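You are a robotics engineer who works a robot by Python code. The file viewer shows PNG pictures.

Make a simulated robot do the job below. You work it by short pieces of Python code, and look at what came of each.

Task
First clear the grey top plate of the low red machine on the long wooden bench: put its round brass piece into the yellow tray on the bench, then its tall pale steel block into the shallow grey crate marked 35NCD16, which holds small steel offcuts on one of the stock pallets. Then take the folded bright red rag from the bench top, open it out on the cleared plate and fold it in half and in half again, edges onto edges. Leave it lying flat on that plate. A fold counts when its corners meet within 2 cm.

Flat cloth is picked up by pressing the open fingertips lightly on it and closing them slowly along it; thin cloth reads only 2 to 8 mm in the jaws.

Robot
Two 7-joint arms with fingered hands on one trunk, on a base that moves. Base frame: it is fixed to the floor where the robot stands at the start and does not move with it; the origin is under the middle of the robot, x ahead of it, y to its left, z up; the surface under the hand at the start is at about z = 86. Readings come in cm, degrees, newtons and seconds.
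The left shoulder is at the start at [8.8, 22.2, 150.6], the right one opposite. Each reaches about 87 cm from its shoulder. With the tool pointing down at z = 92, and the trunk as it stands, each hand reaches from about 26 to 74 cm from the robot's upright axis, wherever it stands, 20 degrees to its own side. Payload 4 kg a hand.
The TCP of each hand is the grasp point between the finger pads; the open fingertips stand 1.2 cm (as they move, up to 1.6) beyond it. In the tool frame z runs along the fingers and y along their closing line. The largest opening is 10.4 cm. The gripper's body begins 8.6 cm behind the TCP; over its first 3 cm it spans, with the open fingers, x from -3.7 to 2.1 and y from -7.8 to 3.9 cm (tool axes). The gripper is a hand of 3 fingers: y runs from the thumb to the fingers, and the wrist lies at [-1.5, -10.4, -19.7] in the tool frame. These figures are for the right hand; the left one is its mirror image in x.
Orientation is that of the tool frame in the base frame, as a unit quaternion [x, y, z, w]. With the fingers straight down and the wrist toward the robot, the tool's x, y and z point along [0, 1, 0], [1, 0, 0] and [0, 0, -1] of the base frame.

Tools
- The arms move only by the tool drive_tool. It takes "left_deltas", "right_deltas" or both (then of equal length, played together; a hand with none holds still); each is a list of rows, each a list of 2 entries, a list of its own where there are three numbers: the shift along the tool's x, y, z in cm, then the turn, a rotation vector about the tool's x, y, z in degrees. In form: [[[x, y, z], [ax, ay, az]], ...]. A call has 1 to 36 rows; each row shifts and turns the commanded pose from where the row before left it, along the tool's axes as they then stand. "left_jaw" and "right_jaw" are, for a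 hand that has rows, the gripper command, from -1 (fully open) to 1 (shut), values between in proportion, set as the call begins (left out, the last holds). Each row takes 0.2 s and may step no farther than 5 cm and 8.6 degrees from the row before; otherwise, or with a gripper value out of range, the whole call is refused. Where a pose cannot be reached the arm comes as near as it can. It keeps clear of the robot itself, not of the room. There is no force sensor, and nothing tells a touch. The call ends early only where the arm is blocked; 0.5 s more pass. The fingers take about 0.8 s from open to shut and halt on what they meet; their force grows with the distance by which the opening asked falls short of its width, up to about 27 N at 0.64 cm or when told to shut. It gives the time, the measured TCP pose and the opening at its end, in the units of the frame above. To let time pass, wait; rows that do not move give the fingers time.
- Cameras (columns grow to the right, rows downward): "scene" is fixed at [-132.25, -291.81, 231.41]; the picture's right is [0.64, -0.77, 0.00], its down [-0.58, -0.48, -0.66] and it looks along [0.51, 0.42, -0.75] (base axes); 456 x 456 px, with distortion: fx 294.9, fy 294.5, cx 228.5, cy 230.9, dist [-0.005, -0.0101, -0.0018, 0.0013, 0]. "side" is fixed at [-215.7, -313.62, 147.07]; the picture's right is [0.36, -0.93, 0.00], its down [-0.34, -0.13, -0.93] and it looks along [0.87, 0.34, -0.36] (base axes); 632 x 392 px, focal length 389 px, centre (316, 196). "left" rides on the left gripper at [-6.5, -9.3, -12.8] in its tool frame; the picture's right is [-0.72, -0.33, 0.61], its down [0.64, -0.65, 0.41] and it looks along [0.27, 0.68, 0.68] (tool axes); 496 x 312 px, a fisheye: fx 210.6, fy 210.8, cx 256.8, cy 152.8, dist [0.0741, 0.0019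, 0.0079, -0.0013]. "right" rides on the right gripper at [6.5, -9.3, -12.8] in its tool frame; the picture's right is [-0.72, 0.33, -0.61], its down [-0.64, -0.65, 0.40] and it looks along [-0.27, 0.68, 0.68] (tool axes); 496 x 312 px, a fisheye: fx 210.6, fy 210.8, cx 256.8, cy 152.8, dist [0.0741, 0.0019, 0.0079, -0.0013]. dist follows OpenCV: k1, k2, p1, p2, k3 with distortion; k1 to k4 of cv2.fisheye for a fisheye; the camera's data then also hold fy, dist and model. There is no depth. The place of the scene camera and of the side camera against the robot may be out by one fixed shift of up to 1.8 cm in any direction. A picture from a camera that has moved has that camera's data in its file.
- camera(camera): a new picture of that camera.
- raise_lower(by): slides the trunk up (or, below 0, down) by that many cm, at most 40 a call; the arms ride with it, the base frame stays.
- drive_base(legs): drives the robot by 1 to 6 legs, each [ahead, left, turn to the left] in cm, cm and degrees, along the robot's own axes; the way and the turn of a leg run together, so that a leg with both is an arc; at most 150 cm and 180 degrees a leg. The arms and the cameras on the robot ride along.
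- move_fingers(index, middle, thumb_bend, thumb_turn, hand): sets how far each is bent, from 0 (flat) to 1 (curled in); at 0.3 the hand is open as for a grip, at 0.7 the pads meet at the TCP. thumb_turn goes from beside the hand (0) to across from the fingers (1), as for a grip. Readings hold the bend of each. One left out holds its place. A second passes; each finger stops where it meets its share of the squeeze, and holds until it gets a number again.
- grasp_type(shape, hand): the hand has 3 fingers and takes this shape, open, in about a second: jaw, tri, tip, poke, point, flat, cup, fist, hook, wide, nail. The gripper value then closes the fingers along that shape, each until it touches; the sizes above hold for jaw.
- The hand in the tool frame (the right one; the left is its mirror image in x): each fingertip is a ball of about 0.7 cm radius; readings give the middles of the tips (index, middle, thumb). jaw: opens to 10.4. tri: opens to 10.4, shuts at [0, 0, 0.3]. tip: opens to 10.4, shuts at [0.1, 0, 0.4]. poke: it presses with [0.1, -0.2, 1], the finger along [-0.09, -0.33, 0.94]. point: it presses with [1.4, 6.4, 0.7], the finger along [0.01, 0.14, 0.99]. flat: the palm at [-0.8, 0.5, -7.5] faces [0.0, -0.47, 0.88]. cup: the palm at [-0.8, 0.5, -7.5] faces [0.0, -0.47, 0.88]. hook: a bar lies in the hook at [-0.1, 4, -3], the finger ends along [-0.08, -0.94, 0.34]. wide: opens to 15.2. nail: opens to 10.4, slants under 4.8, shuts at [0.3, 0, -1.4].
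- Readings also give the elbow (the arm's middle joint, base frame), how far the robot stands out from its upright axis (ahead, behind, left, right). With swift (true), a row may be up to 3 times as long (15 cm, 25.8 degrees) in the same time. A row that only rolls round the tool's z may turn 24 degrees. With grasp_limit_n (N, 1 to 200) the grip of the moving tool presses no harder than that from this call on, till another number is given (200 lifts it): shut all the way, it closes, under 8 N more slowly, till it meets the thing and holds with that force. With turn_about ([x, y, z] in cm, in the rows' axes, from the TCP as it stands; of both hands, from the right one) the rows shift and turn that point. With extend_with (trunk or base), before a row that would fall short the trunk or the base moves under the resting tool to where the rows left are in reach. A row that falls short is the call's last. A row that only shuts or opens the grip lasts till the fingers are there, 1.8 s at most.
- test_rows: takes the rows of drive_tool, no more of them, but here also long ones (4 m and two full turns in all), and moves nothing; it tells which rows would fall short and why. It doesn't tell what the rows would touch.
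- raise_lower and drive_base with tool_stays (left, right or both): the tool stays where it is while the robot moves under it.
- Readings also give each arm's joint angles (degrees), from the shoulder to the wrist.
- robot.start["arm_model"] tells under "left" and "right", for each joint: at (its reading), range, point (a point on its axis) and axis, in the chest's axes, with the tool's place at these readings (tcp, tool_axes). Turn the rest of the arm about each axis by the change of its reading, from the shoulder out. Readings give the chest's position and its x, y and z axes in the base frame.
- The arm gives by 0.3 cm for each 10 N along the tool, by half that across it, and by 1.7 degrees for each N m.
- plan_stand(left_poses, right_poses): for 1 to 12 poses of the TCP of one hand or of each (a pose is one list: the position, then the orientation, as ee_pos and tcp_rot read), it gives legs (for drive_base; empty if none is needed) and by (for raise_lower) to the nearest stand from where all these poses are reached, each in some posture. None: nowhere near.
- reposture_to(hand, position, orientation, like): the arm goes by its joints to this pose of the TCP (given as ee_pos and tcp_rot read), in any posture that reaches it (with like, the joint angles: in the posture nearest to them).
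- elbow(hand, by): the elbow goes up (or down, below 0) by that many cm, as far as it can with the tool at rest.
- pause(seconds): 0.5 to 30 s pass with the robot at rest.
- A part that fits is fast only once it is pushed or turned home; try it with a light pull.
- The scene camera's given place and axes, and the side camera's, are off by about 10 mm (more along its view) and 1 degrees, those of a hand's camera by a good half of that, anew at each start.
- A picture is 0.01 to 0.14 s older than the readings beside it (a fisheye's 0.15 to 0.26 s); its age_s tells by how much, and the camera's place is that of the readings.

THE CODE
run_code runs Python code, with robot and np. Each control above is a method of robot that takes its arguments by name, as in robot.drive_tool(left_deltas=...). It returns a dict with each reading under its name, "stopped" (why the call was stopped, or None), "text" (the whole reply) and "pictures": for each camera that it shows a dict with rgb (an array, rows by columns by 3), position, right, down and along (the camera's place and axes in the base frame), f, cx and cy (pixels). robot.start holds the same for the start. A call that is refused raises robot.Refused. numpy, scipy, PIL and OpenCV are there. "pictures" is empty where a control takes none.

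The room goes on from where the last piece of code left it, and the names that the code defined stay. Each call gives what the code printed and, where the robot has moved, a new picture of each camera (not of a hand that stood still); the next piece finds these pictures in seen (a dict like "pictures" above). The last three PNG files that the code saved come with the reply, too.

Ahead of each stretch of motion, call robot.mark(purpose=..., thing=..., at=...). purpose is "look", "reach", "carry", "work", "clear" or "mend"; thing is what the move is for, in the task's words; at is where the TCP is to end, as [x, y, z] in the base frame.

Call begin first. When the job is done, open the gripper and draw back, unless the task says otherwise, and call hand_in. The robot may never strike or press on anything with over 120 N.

Request:
begin()

```text
The code runs in /workdir/runs/start0.
clock: 0.0
left_ee_pos: [53.31, 0.74, 128.67]
left_tcp_rot: [0.707, 0.707, 0.0, -0.001]
left_finger_gap: 10.33
left_shape: jaw
left_bend: [0.3, 0.3, 0.3, 0.97]
left_fingertips: [[-0.53, 5.84, 0.3], [1.08, 5.95, 0.3], [0.01, -5.91, 0.2]]
left_joint angles: [60.8, 33.9, -52.9, 115.6, 36.8, -101.3, 75.0]
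left_elbow: [36.88, 32.95, 139.54]
right_ee_pos: [46.94, -39.11, 120.66]
right_tcp_rot: [0.707, 0.707, -0.001, -0.002]
right_finger_gap: 10.35
right_shape: jaw
right_bend: [0.3, 0.3, 0.3, 0.97]
right_fingertips: [[0.62, 5.79, 0.29], [-1.14, 5.83, 0.49], [0.07, -5.82, 0.19]]
right_joint angles: [-4.3, 43.5, 14.5, 123.2, 43.0, -82.6, 12.0]
right_elbow: [7.57, -45.18, 126.83]
trunk travel left (down, up): [-91.0, 3.0]
robot x, y, heading: [0.01, 0.29, -0.1]
stands out: [61.0, 30.7, 39.5, 52.7]
chest position: [0.33, -0.11, 149.43]
chest axes: [[1.0, 0.0, -0.0022], [0.0, 1.0, 0.0012], [0.0022, -0.0012, 1.0]]
at 0 s; pictures: scene, right, left, side
```

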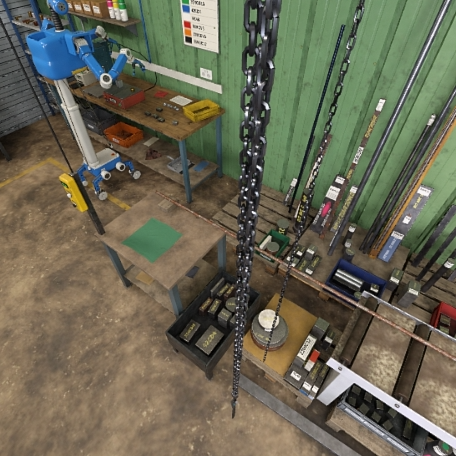

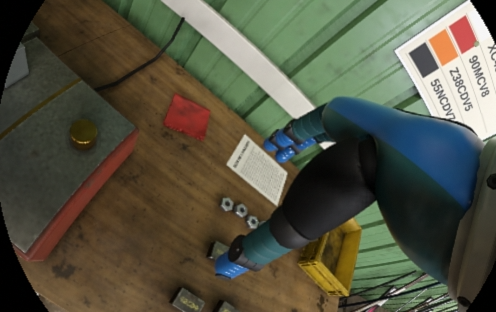

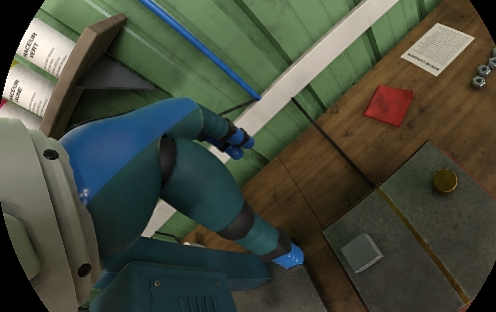

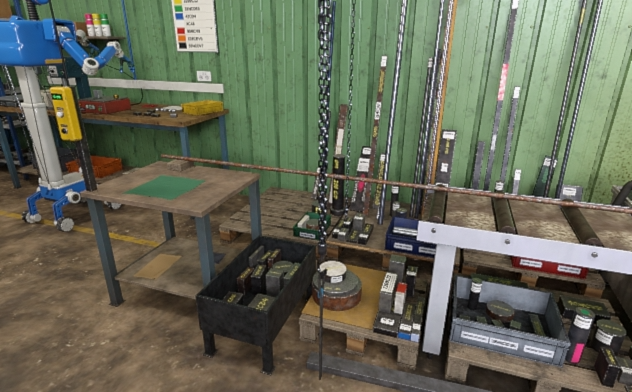

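```python
import numpy as np, cv2
from PIL import Image
S=robot.start
print(S.keys())
for k,v in S['pictures'].items():
    print(k,{a:(b if a!='rgb' else b.shape) for a,b in v.items()})
print(S['arm_model'])
def up(p,name,box=None,s=3):
    im=Image.fromarray(p['rgb'])
    if box: im=im.crop(box)
    im=im.resize((int(im.width*s),int(im.height*s)),Image.LANCZOS); im.save(name)
up(S['pictures']['scene'],'a.png',s=3)
up(S['pictures']['side'],'b.png',s=2.5)
up(S['pictures']['side'],'c.png',(420,240,632,392),s=6)
```

```text
dict_keys(['stopped', 'text', 'clock', 'left_ee_pos', 'left_tcp_rot', 'left_finger_gap', 'left_shape', 'left_bend', 'left_fingertips', 'left_joint angles', 'left_elbow', 'right_ee_pos', 'right_tcp_rot', 'right_finger_gap', 'right_shape', 'right_bend', 'right_fingertips', 'right_joint angles', 'right_elbow', 'trunk travel left (down, up)', 'robot x, y, heading', 'stands out', 'chest position', 'chest axes', 'pictures', 'arm_model'])
scene {'position': array([-132.25, -291.81,  231.41]), 'right': array([ 0.636 , -0.7717,  0.    ]), 'down': array([-0.5793, -0.4775, -0.6607]), 'along': array([ 0.5098,  0.4202, -0.7507]), 'f': 294.9, 'cx': 228.5, 'cy': 230.9, 'fy': 294.5, 'dist': array([-0.005 , -0.0101, -0.0018,  0.0013,  0.    ]), 'model': 'radial', 'age_s': 0.044, 'rgb': (456, 456, 3)}
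right {'position': array([ 37.74, -32.7 , 133.4 ]), 'right': array([ 0.3267, -0.7204,  0.6117]), 'down': array([-0.653 , -0.64  , -0.4049]), 'along': array([ 0.6832, -0.2672, -0.6796]), 'f': 210.6, 'cx': 256.8, 'cy': 152.8, 'fy': 210.8, 'dist': array([ 0.0741,  0.0019,  0.0079, -0.0013]), 'model': 'fisheye', 'age_s': 0.18, 'rgb': (312, 496, 3)}
left {'position': array([ 44.18,  -5.63, 141.58]), 'right': array([-0.3261, -0.7188, -0.6141]), 'down': array([-0.6524,  0.6412, -0.404 ]), 'along': array([ 0.6841,  0.2689, -0.678 ]), 'f': 210.6, 'cx': 256.8, 'cy': 152.8, 'fy': 210.8, 'dist': array([ 0.0741,  0.0019,  0.0079, -0.0013]), 'model': 'fisheye', 'age_s': 0.194, 'rgb': (312, 496, 3)}
side {'position': array([-215.7 , -313.62,  147.07]), 'right': array([ 0.3614, -0.9324,  0.    ]), 'down': array([-0.3369, -0.1306, -0.9325]), 'along': array([ 0.8694,  0.337 , -0.3613]), 'f': 389.4, 'cx': 316.0, 'cy': 196.0, 'age_s': 0.031, 'rgb': (392, 632, 3)}
{'left': {'at': [60.79, 33.86, -52.94, 115.57, 36.83, -101.28, 75.0], 'range': [[-66.0, 170.0], [-23.0, 147.0], [-147.0, 147.0], [2.0, 144.0], [-164.0, 164.0], [-115.0, 115.0], [-172.0, 172.0]], 'point': [[6.68, 15.69, 0.08], [8.48, 22.37, 1.09], [16.52, 26.33, -2.37], [36.74, 33.0, -9.93], [40.51, 23.31, -7.5], [42.34, 2.71, -0.74], [45.66, 2.7, -5.12]], 'axis': [[0.0006, -0.9557, -0.2943], [0.4862, -0.2569, 0.8352], [-0.8369, -0.4118, 0.3605], [-0.2365, -0.3219, -0.9168], [-0.0841, 0.9468, -0.3107], [-0.7695, -0.2598, -0.5834], [-0.6044, 0.0012, 0.7967]], 'slides': [False, False, False, False, False, False, False], 'tcp': [52.84, 1.17, -20.43], 'tool_axes': [[0.0, 1.0, -0.0015], [1.0, 0.0001, 0.0032], [0.0032, -0.0015, -1.0]]}, 'right': {'at': [-4.31, 43.54, 14.54, 123.21, 43.04, -82.63, 12.02], 'range': [[-66.0, 170.0], [-23.0,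 147.0], [-147.0, 147.0], [2.0, 144.0], [-164.0, 164.0], [-115.0, 115.0], [-172.0, 172.0]], 'point': [[6.68, -15.31, 0.12], [6.52, -22.31, 0.13], [5.89, -28.93, -6.79], [7.33, -44.97, -22.65], [17.48, -44.91, -19.33], [35.98, -40.4, -8.81], [39.31, -40.41, -13.2]], 'axis': [[-0.0006, -0.955, 0.2967], [-0.9973, 0.0223, 0.0697], [-0.0658, -0.689, -0.7218], [-0.2194, -0.6957, 0.684], [0.8505, 0.2071, 0.4835], [0.1659, -0.9779, 0.1272], [0.6042, -0.0012, -0.7969]], 'slides': [False, False, False, False, False, False, False], 'tcp': [46.49, -38.92, -28.51], 'tool_axes': [[0.0001, 1.0, -0.0014], [1.0, -0.0001, 0.003], [0.003, -0.0014, -1.0]]}}
at 0 s; pictures: a.png, b.png, c.png
```

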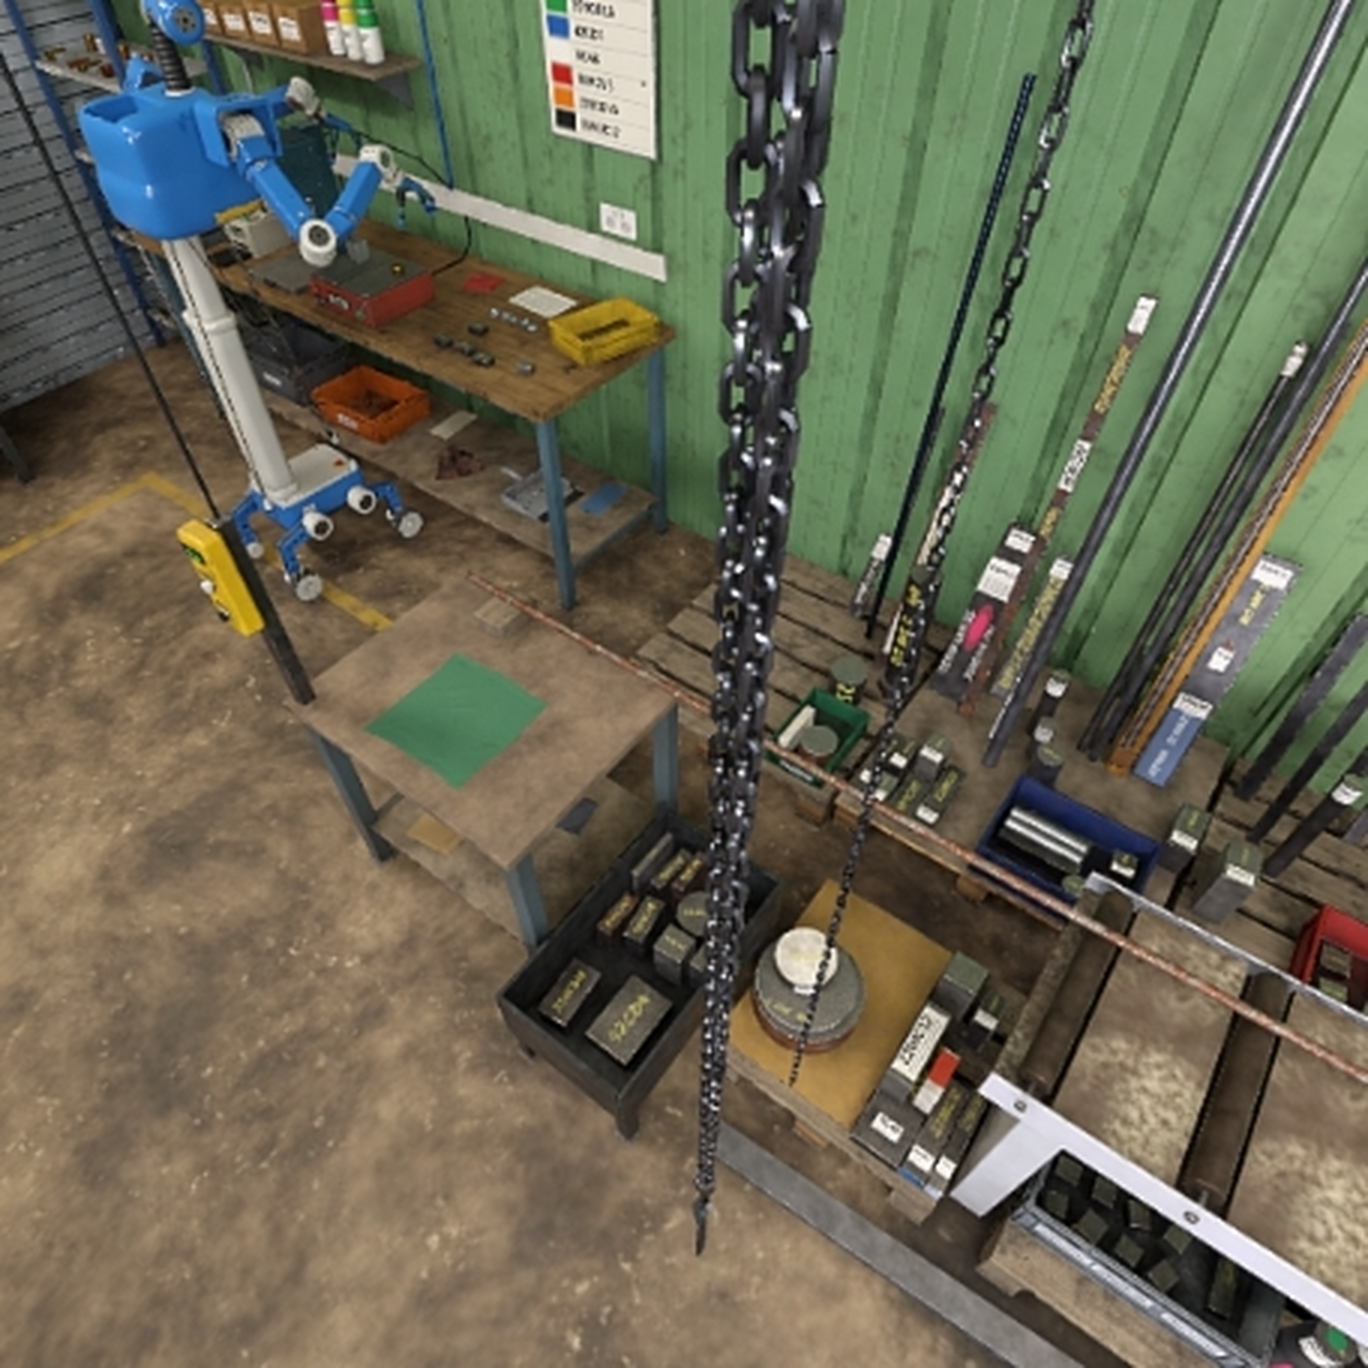

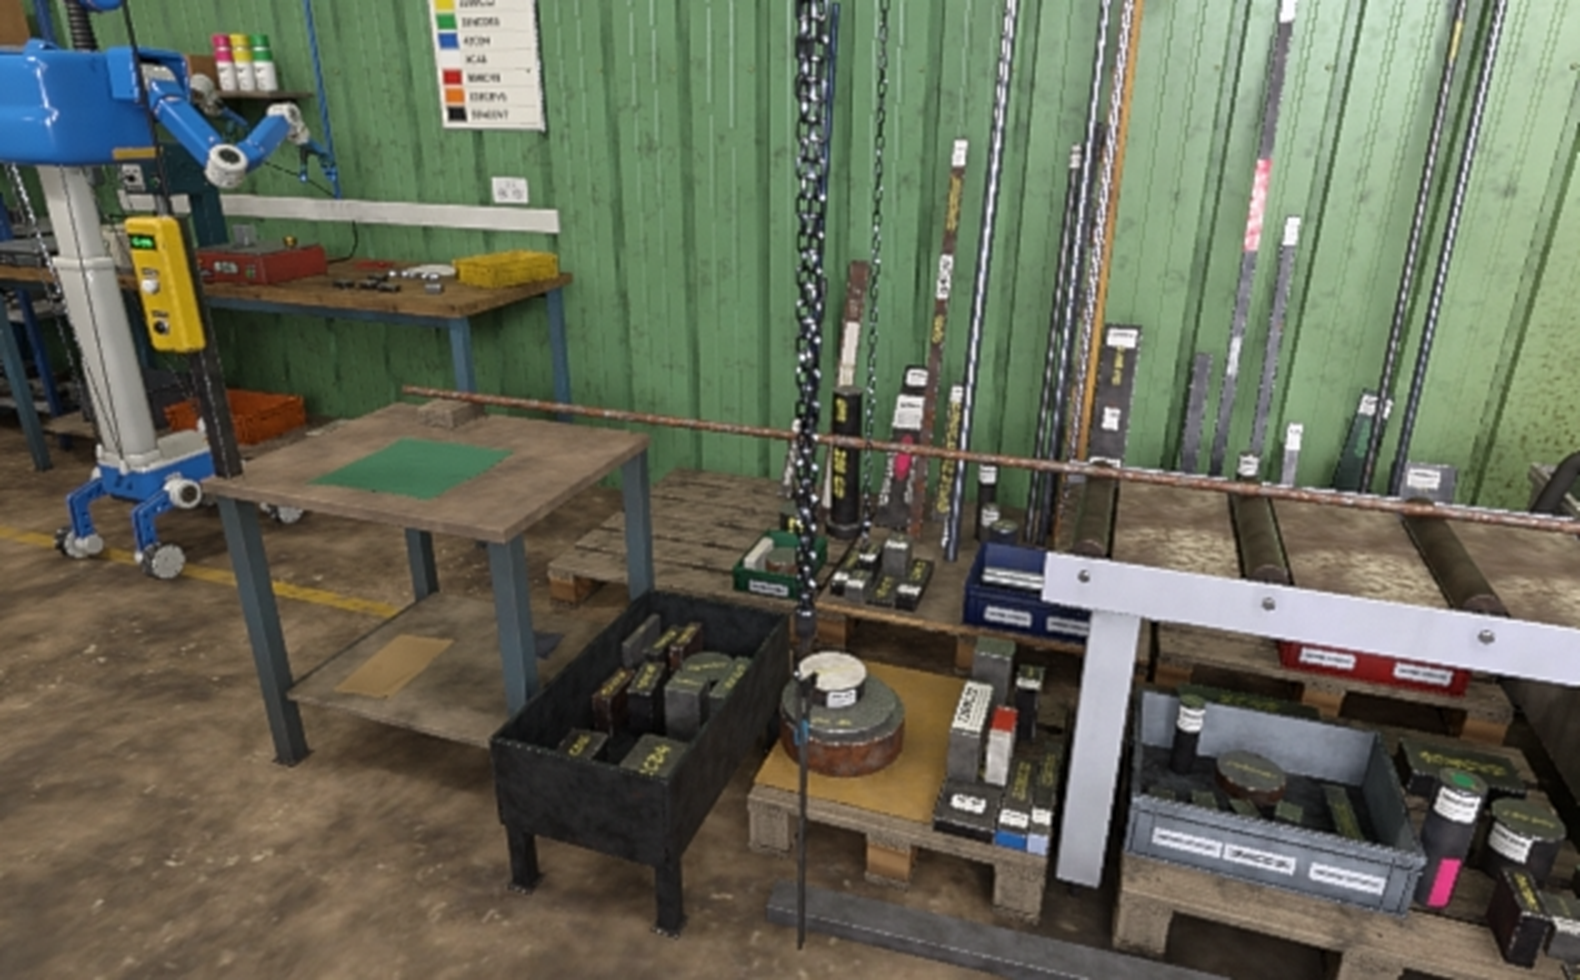

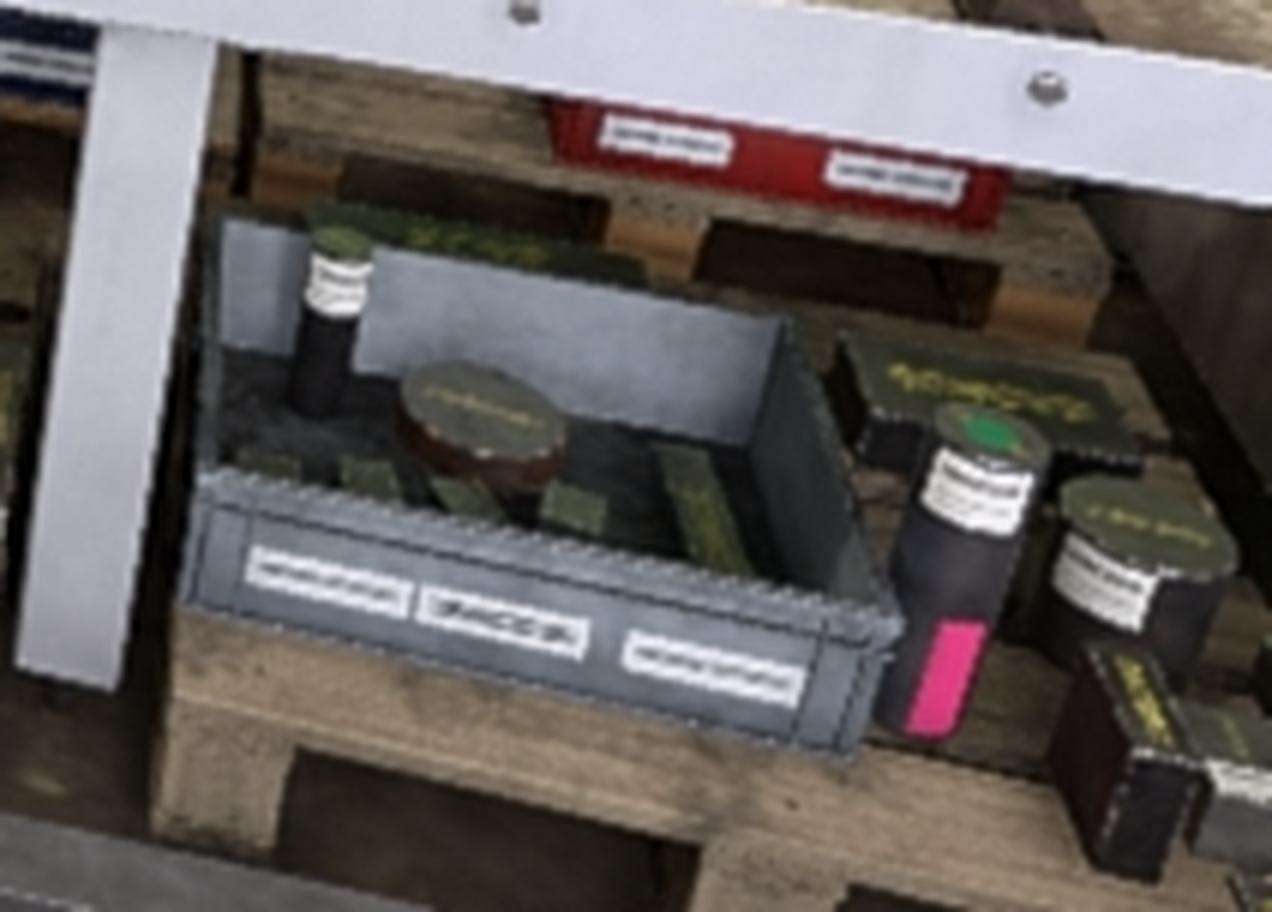

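```python
from scipy.spatial.transform import Rotation as R
def ray(p,u,v):
    f=p['f']; fy=p.get('fy',f)
    K=np.array([[f,0,p['cx']],[0,fy,p['cy']],[0,0,1]])
    m=p.get('model')
    pt=np.array([[[u,v]]],float)
    if m=='fisheye':
        x=(u-p['cx'])/f; y=(v-p['cy'])/fy
        td=np.hypot(x,y); k=p['dist']; t=td
        for _ in range(30):
            g=t*(1+k[0]*t**2+k[1]*t**4+k[2]*t**6+k[3]*t**8)-td
            dg=1+3*k[0]*t**2+5*k[1]*t**4+7*k[2]*t**6+9*k[3]*t**8
            t-=g/dg
        s=np.sin(t)/td if td>1e-9 else 1
        d=np.array([x*s,y*s,np.cos(t)])
    elif m=='radial':
        x,y=cv2.undistortPoints(pt,K,np.array(p['dist']))[0,0]; d=np.array([x,y,1])
    else:
        d=np.array([(u-p['cx'])/f,(v-p['cy'])/fy,1])
    w=d[0]*np.array(p['right'])+d[1]*np.array(p['down'])+d[2]*np.array(p['along'])
    return np.array(p['position'],float),w/np.linalg.norm(w)
def proj(p,X):
    X=np.asarray(X,float); d=X-p['position']
    x=d@p['right']; y=d@p['down']; z=d@p['along']
    f=p['f']; fy=p.get('fy',f); m=p.get('model')
    if m=='fisheye':
        r=np.hypot(x,y); t=np.arctan2(r,z); k=p['dist']
        td=t*(1+k[0]*t**2+k[1]*t**4+k[2]*t**6+k[3]*t**8)
        s=td/np.maximum(r,1e-9); a=x*s; b=y*s
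    elif m=='radial':
        a=x/z;b=y/z;k=p['dist'];r2=a*a+b*b
        c=1+k[0]*r2+k[1]*r2*r2+k[4]*r2**3
        a,b=a*c+2*k[2]*a*b+k[3]*(r2+2*a*a), b*c+k[2]*(r2+2*b*b)+2*k[3]*a*b
    else: a=x/z;b=y/z
    return np.stack([a*f+p['cx'],b*fy+p['cy']],-1)
def onz(p,u,v,z):
    o,d=ray(p,u,v); return o+d*(z-o[2])/d[2]
def tri(*obs):
    A=np.zeros((3,3));b=np.zeros(3);rs=[]
    for p,u,v in obs:
        o,d=ray(p,u,v);M=np.eye(3)-np.outer(d,d);A+=M;b+=M@o;rs.append((o,M))
    X=np.linalg.solve(A,b)
    return X,[round(float(np.linalg.norm(M@(X-o))),2) for o,M in rs]
def ortho(p,z,xr,yr,s=10,name=None,grid=5):
    # picture: up=+x, left=+y
    xs=np.arange(xr[1],xr[0],-1/s); ys=np.arange(yr[1],yr[0],-1/s)
    Y,X=np.meshgrid(ys,xs)
    P=np.stack([X,Y,np.full_like(X,z)],-1)
    uv=proj(p,P).astype(np.float32)
    im=cv2.remap(p['rgb'],uv[...,0],uv[...,1],cv2.INTER_CUBIC)
    if p.get('model')!='fisheye': im[((P-p['position'])@p['along'])<0]=0
    im=im.copy()
    if grid:
        ov=im.copy()
        for x in np.arange(np.ceil(xr[0]/grid)*grid,xr[1],grid):
            r=int(round((xr[1]-x)*s)); cv2.line(ov,(0,r),(im.shape[1],r),(0,255,255),1)
        for y in np.arange(np.ceil(yr[0]/grid)*grid,yr[1],grid):
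            c=int(round((yr[1]-y)*s)); cv2.line(ov,(c,0),(c,im.shape[0]),(0,255,255),1)
        im=cv2.addWeighted(ov,.25,im,.75,0)
        for x in np.arange(np.ceil(xr[0]/grid)*grid,xr[1],grid):
            r=int(round((xr[1]-x)*s)); cv2.putText(im,'%g'%x,(0,r),0,.4,(255,255,0),1)
        for y in np.arange(np.ceil(yr[0]/grid)*grid,yr[1],grid):
            c=int(round((yr[1]-y)*s)); cv2.putText(im,'%g'%y,(c,12),0,.4,(255,255,0),1)
    if name: Image.fromarray(im).save(name)
    return im
P0=S['pictures']
up(P0['right'],'a.png',s=3);up(P0['left'],'b.png',s=3)
up(P0['scene'],'c.png',(60,50,240,170),s=8)
```

```text
at 0 s; pictures: a.png, b.png, c.png
```

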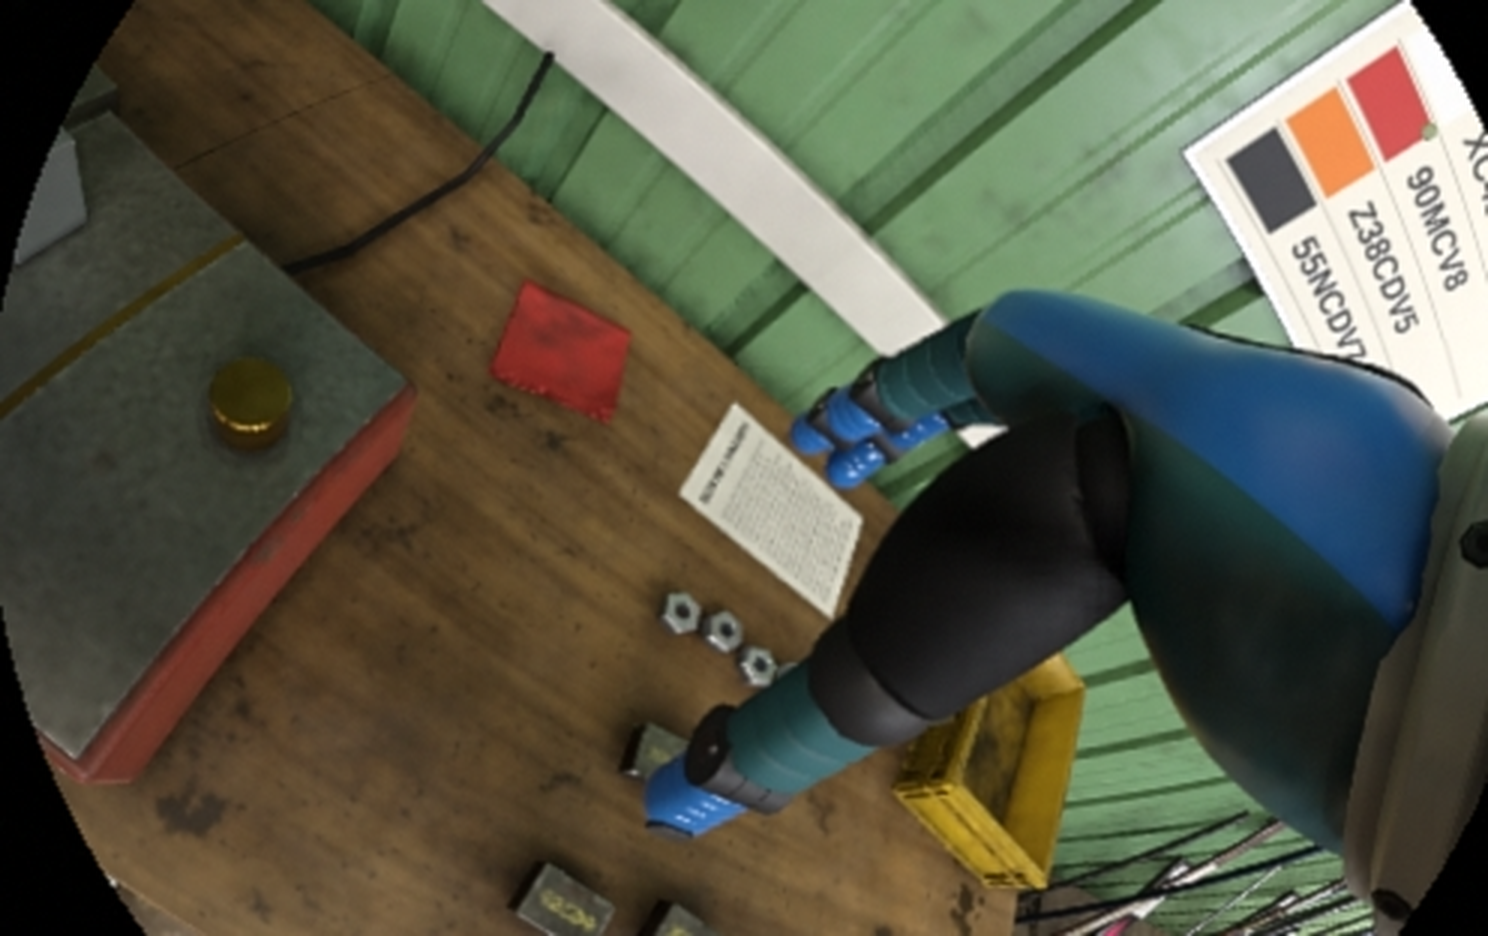

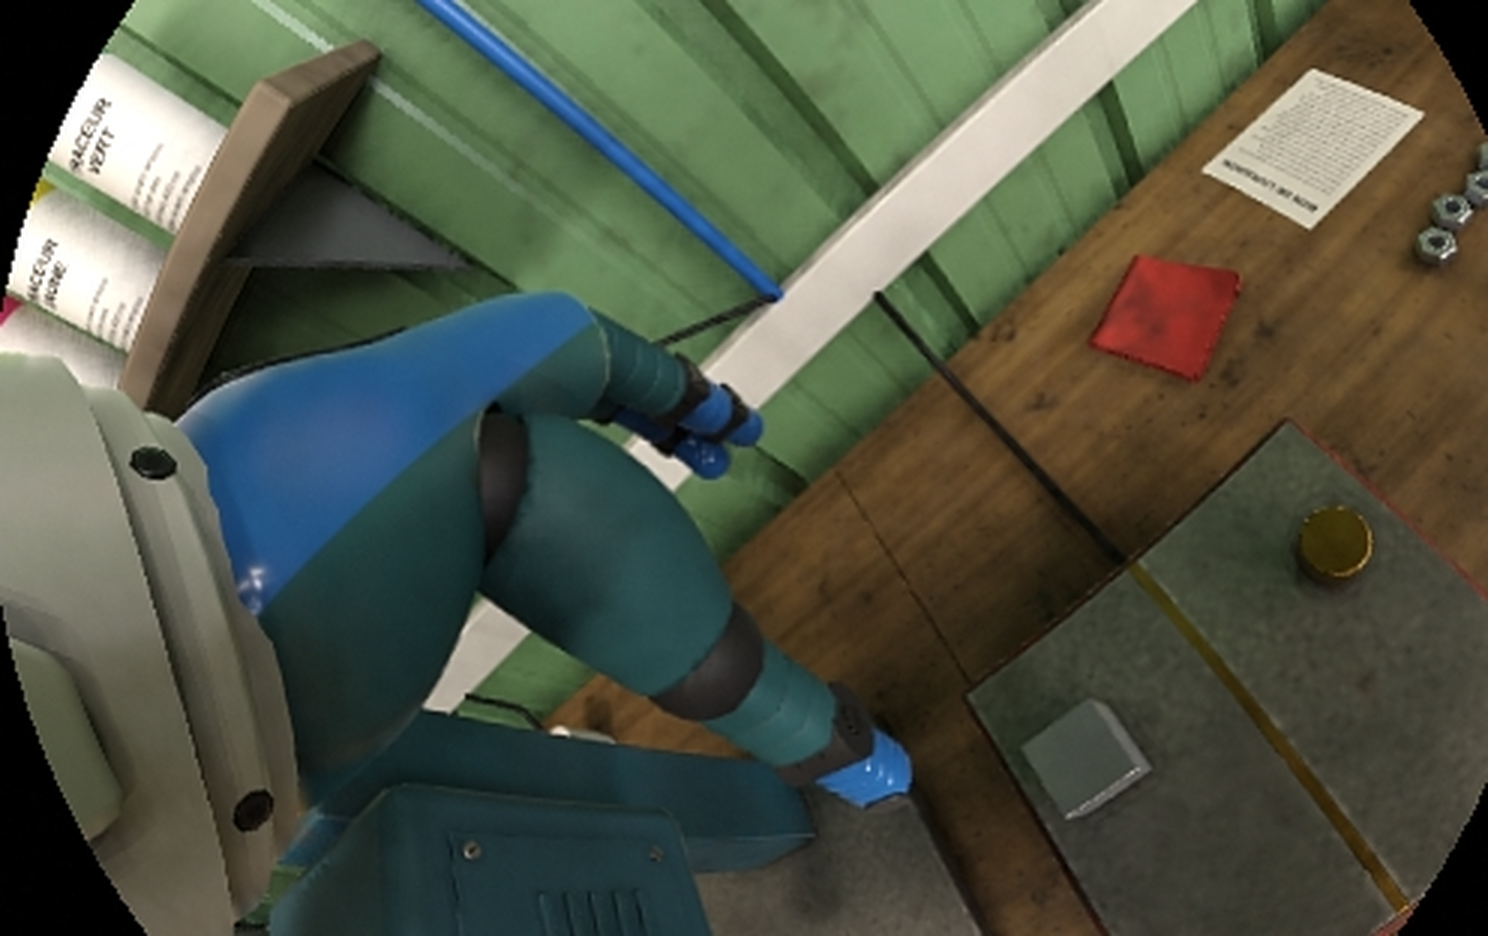

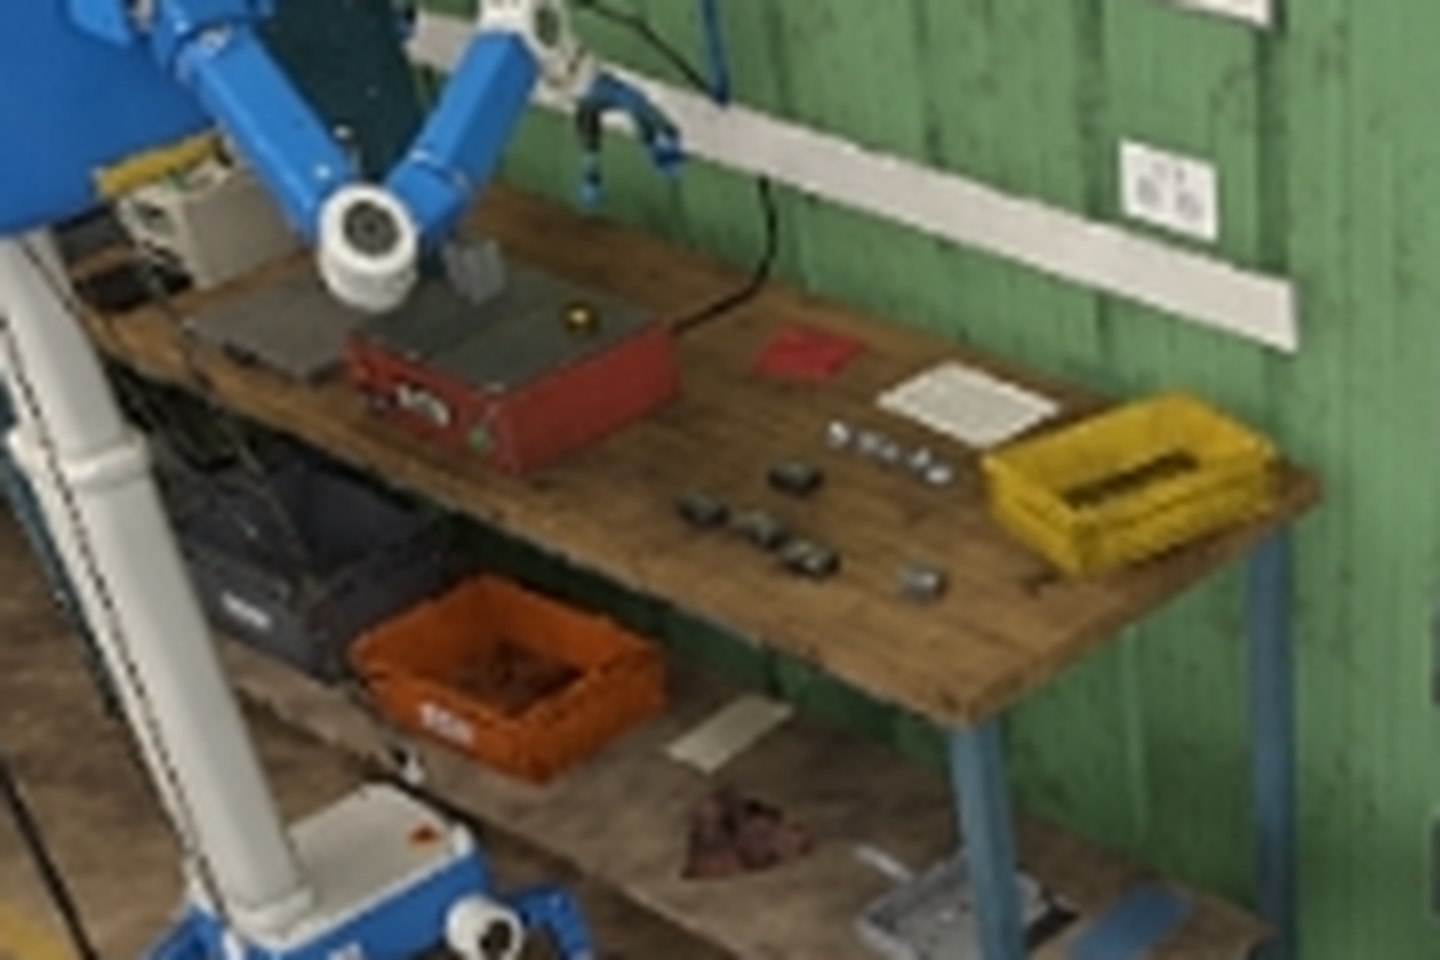

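```python
def U(p,X,Y,s=3,o=(0,0)): return (p,(X+.5)/s-.5+o[0],(Y+.5)/s-.5+o[1])
L,Rr,SC,SD=P0['left'],P0['right'],P0['scene'],P0['side']
for n,a,b in [('plate far right',(1286,421),(408,385)),('brass top',(1337,541),(250,392)),('stripe far',(1135,566),(238,242)),('plate far left',(969,695),(108,112)),
 ('rag far left',(1136,256),(526,282)),('rag far right',(1241,272),(630,333)),('rag near r',(1196,380),(610,420)),('rag near l',(1091,345),(492,372)),
 ('paper1',(1203,170),(736,403)),('paper2',(1312,227),(679,494)),('paper3',(1424,116),(833,617)),('paper4',(1313,69),(863,520)),('nut',(1437,244),(682,611)),('cable',(878,295),(551,54))]:
    print(n,*tri(U(L,*a),U(Rr,*b)))
ortho(L,95,(30,95),(-50,25),12,'a.png');ortho(Rr,95,(30,95),(-50,25),12,'b.png')
ortho(SC,86,(20,120),(-130,40),7,'c.png',10)
```

```text
plate far right [ 58.53206296 -22.9384024   96.58055251] [0.38, 0.38]
brass top [ 49.79269363 -18.2691227  100.16201596] [0.31, 0.31]
stripe far [57.4840632  -8.13802279 97.25589608] [0.48, 0.48]
plate far left [56.95111483  6.33554503 97.94918066] [0.46, 0.46]
rag far left [ 72.15666546 -23.55625136 100.06822024] [2.91, 2.91]
rag far right [ 70.46954189 -30.64212252  98.86238322] [1.62, 1.62]
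rag near r [ 81.44627807 -32.81737968  72.27347102] [4.39, 4.39]
rag near l [ 82.41554293 -22.109965    76.84657272] [4.65, 4.65]
paper1 [ 88.39310216 -44.62703534  86.30367727] [0.29, 0.29]
paper2 [ 73.64420328 -44.50784165  86.58454104] [0.41, 0.41]
paper3 [ 74.57335785 -66.27445336  85.10562984] [0.03, 0.03]
paper4 [ 88.75707891 -65.87479374  85.66951074] [0.27, 0.27]
nut [ 63.29010046 -49.81978846  87.24438786] [0.18, 0.18]
cable [ 91.19148213  -7.07524997 101.49500635] [0.33, 0.33]
at 0 s; pictures: a.png, b.png, c.png
```

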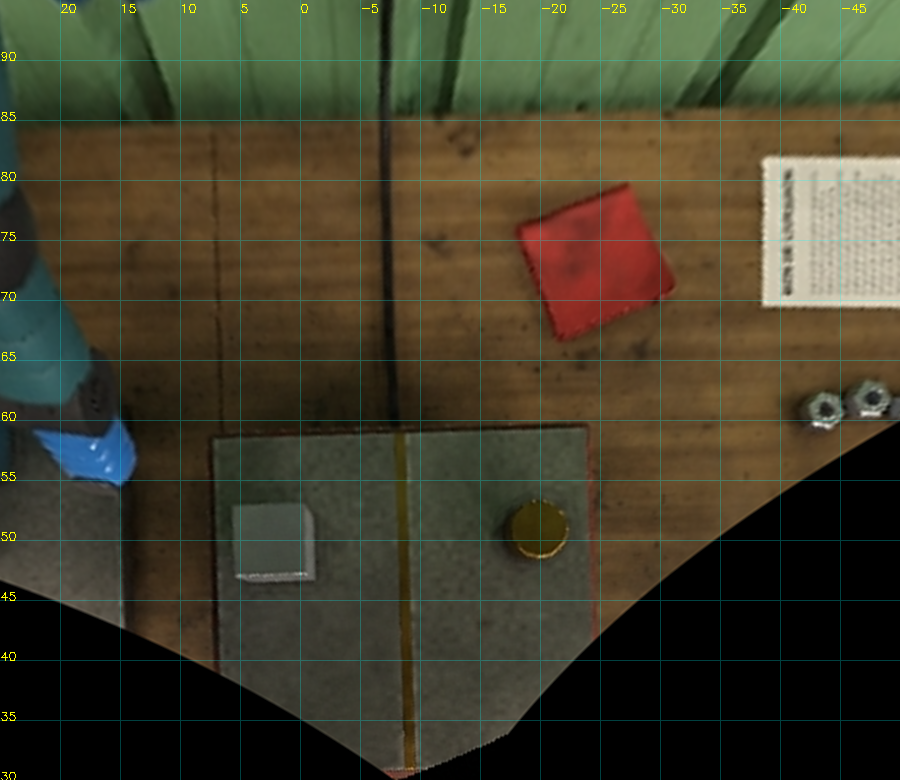

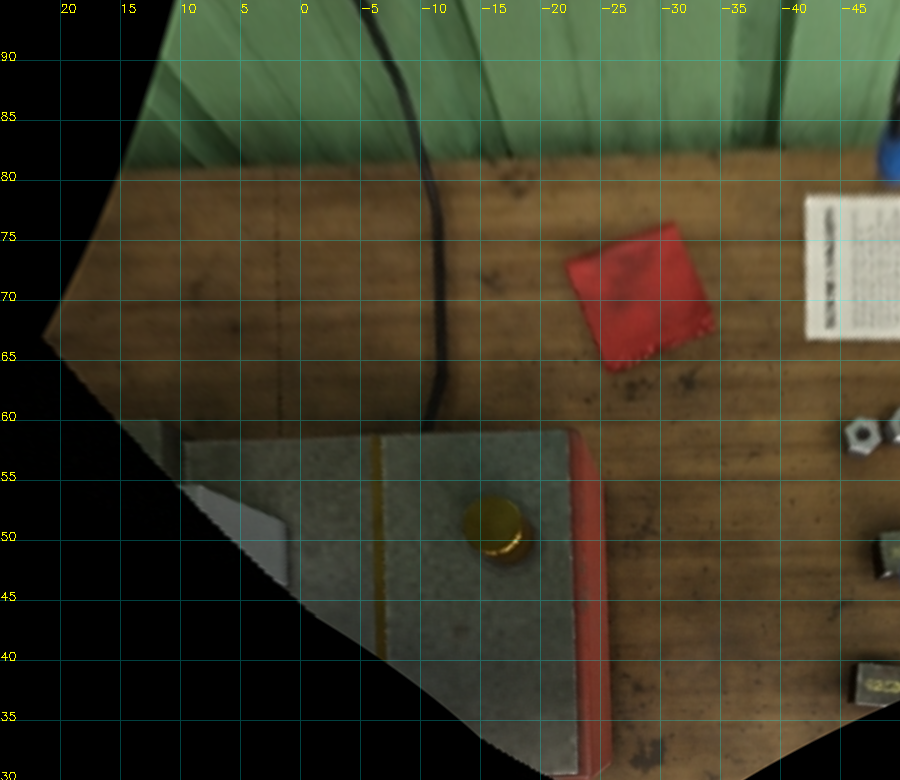

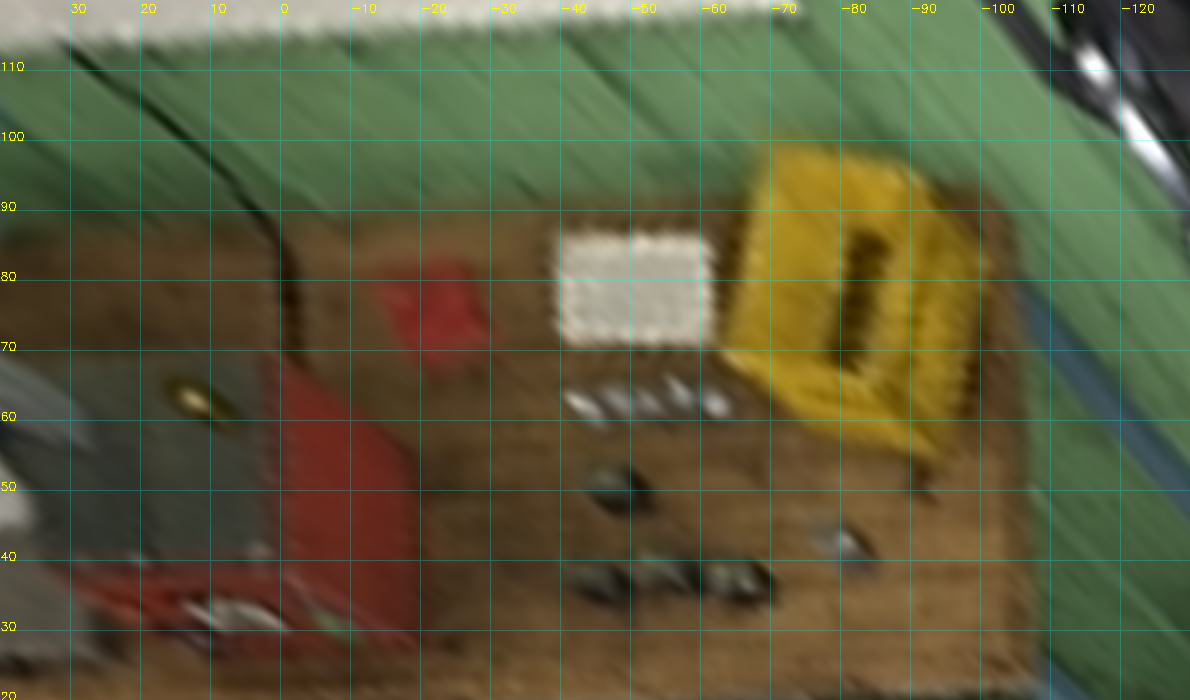

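```python
np.set_printoptions(precision=2,suppress=True)
def sc(X,Y): return U(SC,X,Y,3)
def sd(X,Y): return U(SD,X,Y,2.5)
for n,a,b in [('bench near right corner',(541,418),(470,311)),('bench far right',(675,331),(571,275)),
 ('table c1',(287,704),(201,482)),('table c2',(510,868),(503,537)),('table c3',(680,696),(649,436)),
 ('green1',(365,729),(311,483)),('green2',(456,788),(428,499)),('green3',(547,706),(513,452)),
 ('rod end',(470,575),(404,390)),('conv corner top',(993,1075),(1046,552)),('bolt1',(1020,1104),(1084,576)),('bolt2',(1191,1217),(1269,603)),
 ('bin c',(498,995),(492,741)),('bin c2',(627,1101),(670,783)),('bin c3',(779,880),(790,616)),
 ('pendant top',(197,521),(150,217)),('pendant bottom',(252,632),(180,350)),('chain tip',(699,1253),(801,948)),
 ('crate near left',(1014,1216),(1134,795)),('conv leg foot',(975,1212),(1097,885)),('paper',(545,318),(440,277))]:
    print(n,*tri(sc(*a),sd(*b)))
ortho(SC,0,(-250,150),(-480,80),2.5,'a.png',20)
ortho(SD,0,(-250,150),(-480,80),2.5,'b.png',20)
up(SC,'c.png',(300,280,456,456),s=7)
```

```text
bench near right corner [  15.87 -119.74   93.96] [2.88, 2.88]
bench far right [  78.33 -115.3    94.71] [1.58, 1.58]
table c1 [ -88.92 -138.15   78.63] [0.19, 0.19]
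table c2 [ -84.95 -207.28   76.04] [0.11, 0.11]
table c3 [ -29.61 -206.03   78.33] [0.61, 0.61]
green1 [ -81.93 -158.84   78.95] [0.77, 0.77]
green2 [ -79.6  -186.     78.44] [0.43, 0.43]
green3 [ -51.49 -184.89   78.85] [0.53, 0.53]
rod end [ -36.44 -143.15   84.76] [0.46, 0.46]
conv corner top [ -61.52 -299.86   78.41] [0.02, 0.02]
bolt1 [ -61.32 -306.05   74.94] [0.3, 0.3]
bolt2 [ -59.95 -334.38   74.57] [0.28, 0.28]
bin c [ -98.1  -210.16   41.84] [0.22, 0.22]
bin c2 [ -96.81 -246.23   41.79] [0.49, 0.49]
bin c3 [ -35.21 -242.16   41.77] [1.23, 1.23]
pendant top [ -87.93 -138.89  129.95] [0.71, 0.71]
pendant bottom [ -90.2  -143.11  105.91] [0.19, 0.19]
chain tip [-105.97 -273.04   24.46] [0.2, 0.2]
crate near left [ -63.44 -318.45   35.43] [0.75, 0.75]
conv leg foot [ -59.41 -314.66   10.51] [0.67, 0.67]
paper [ 58.1  -76.01  94.67] [1.13, 1.13]
at 0 s; pictures: a.png, b.png, c.png
```

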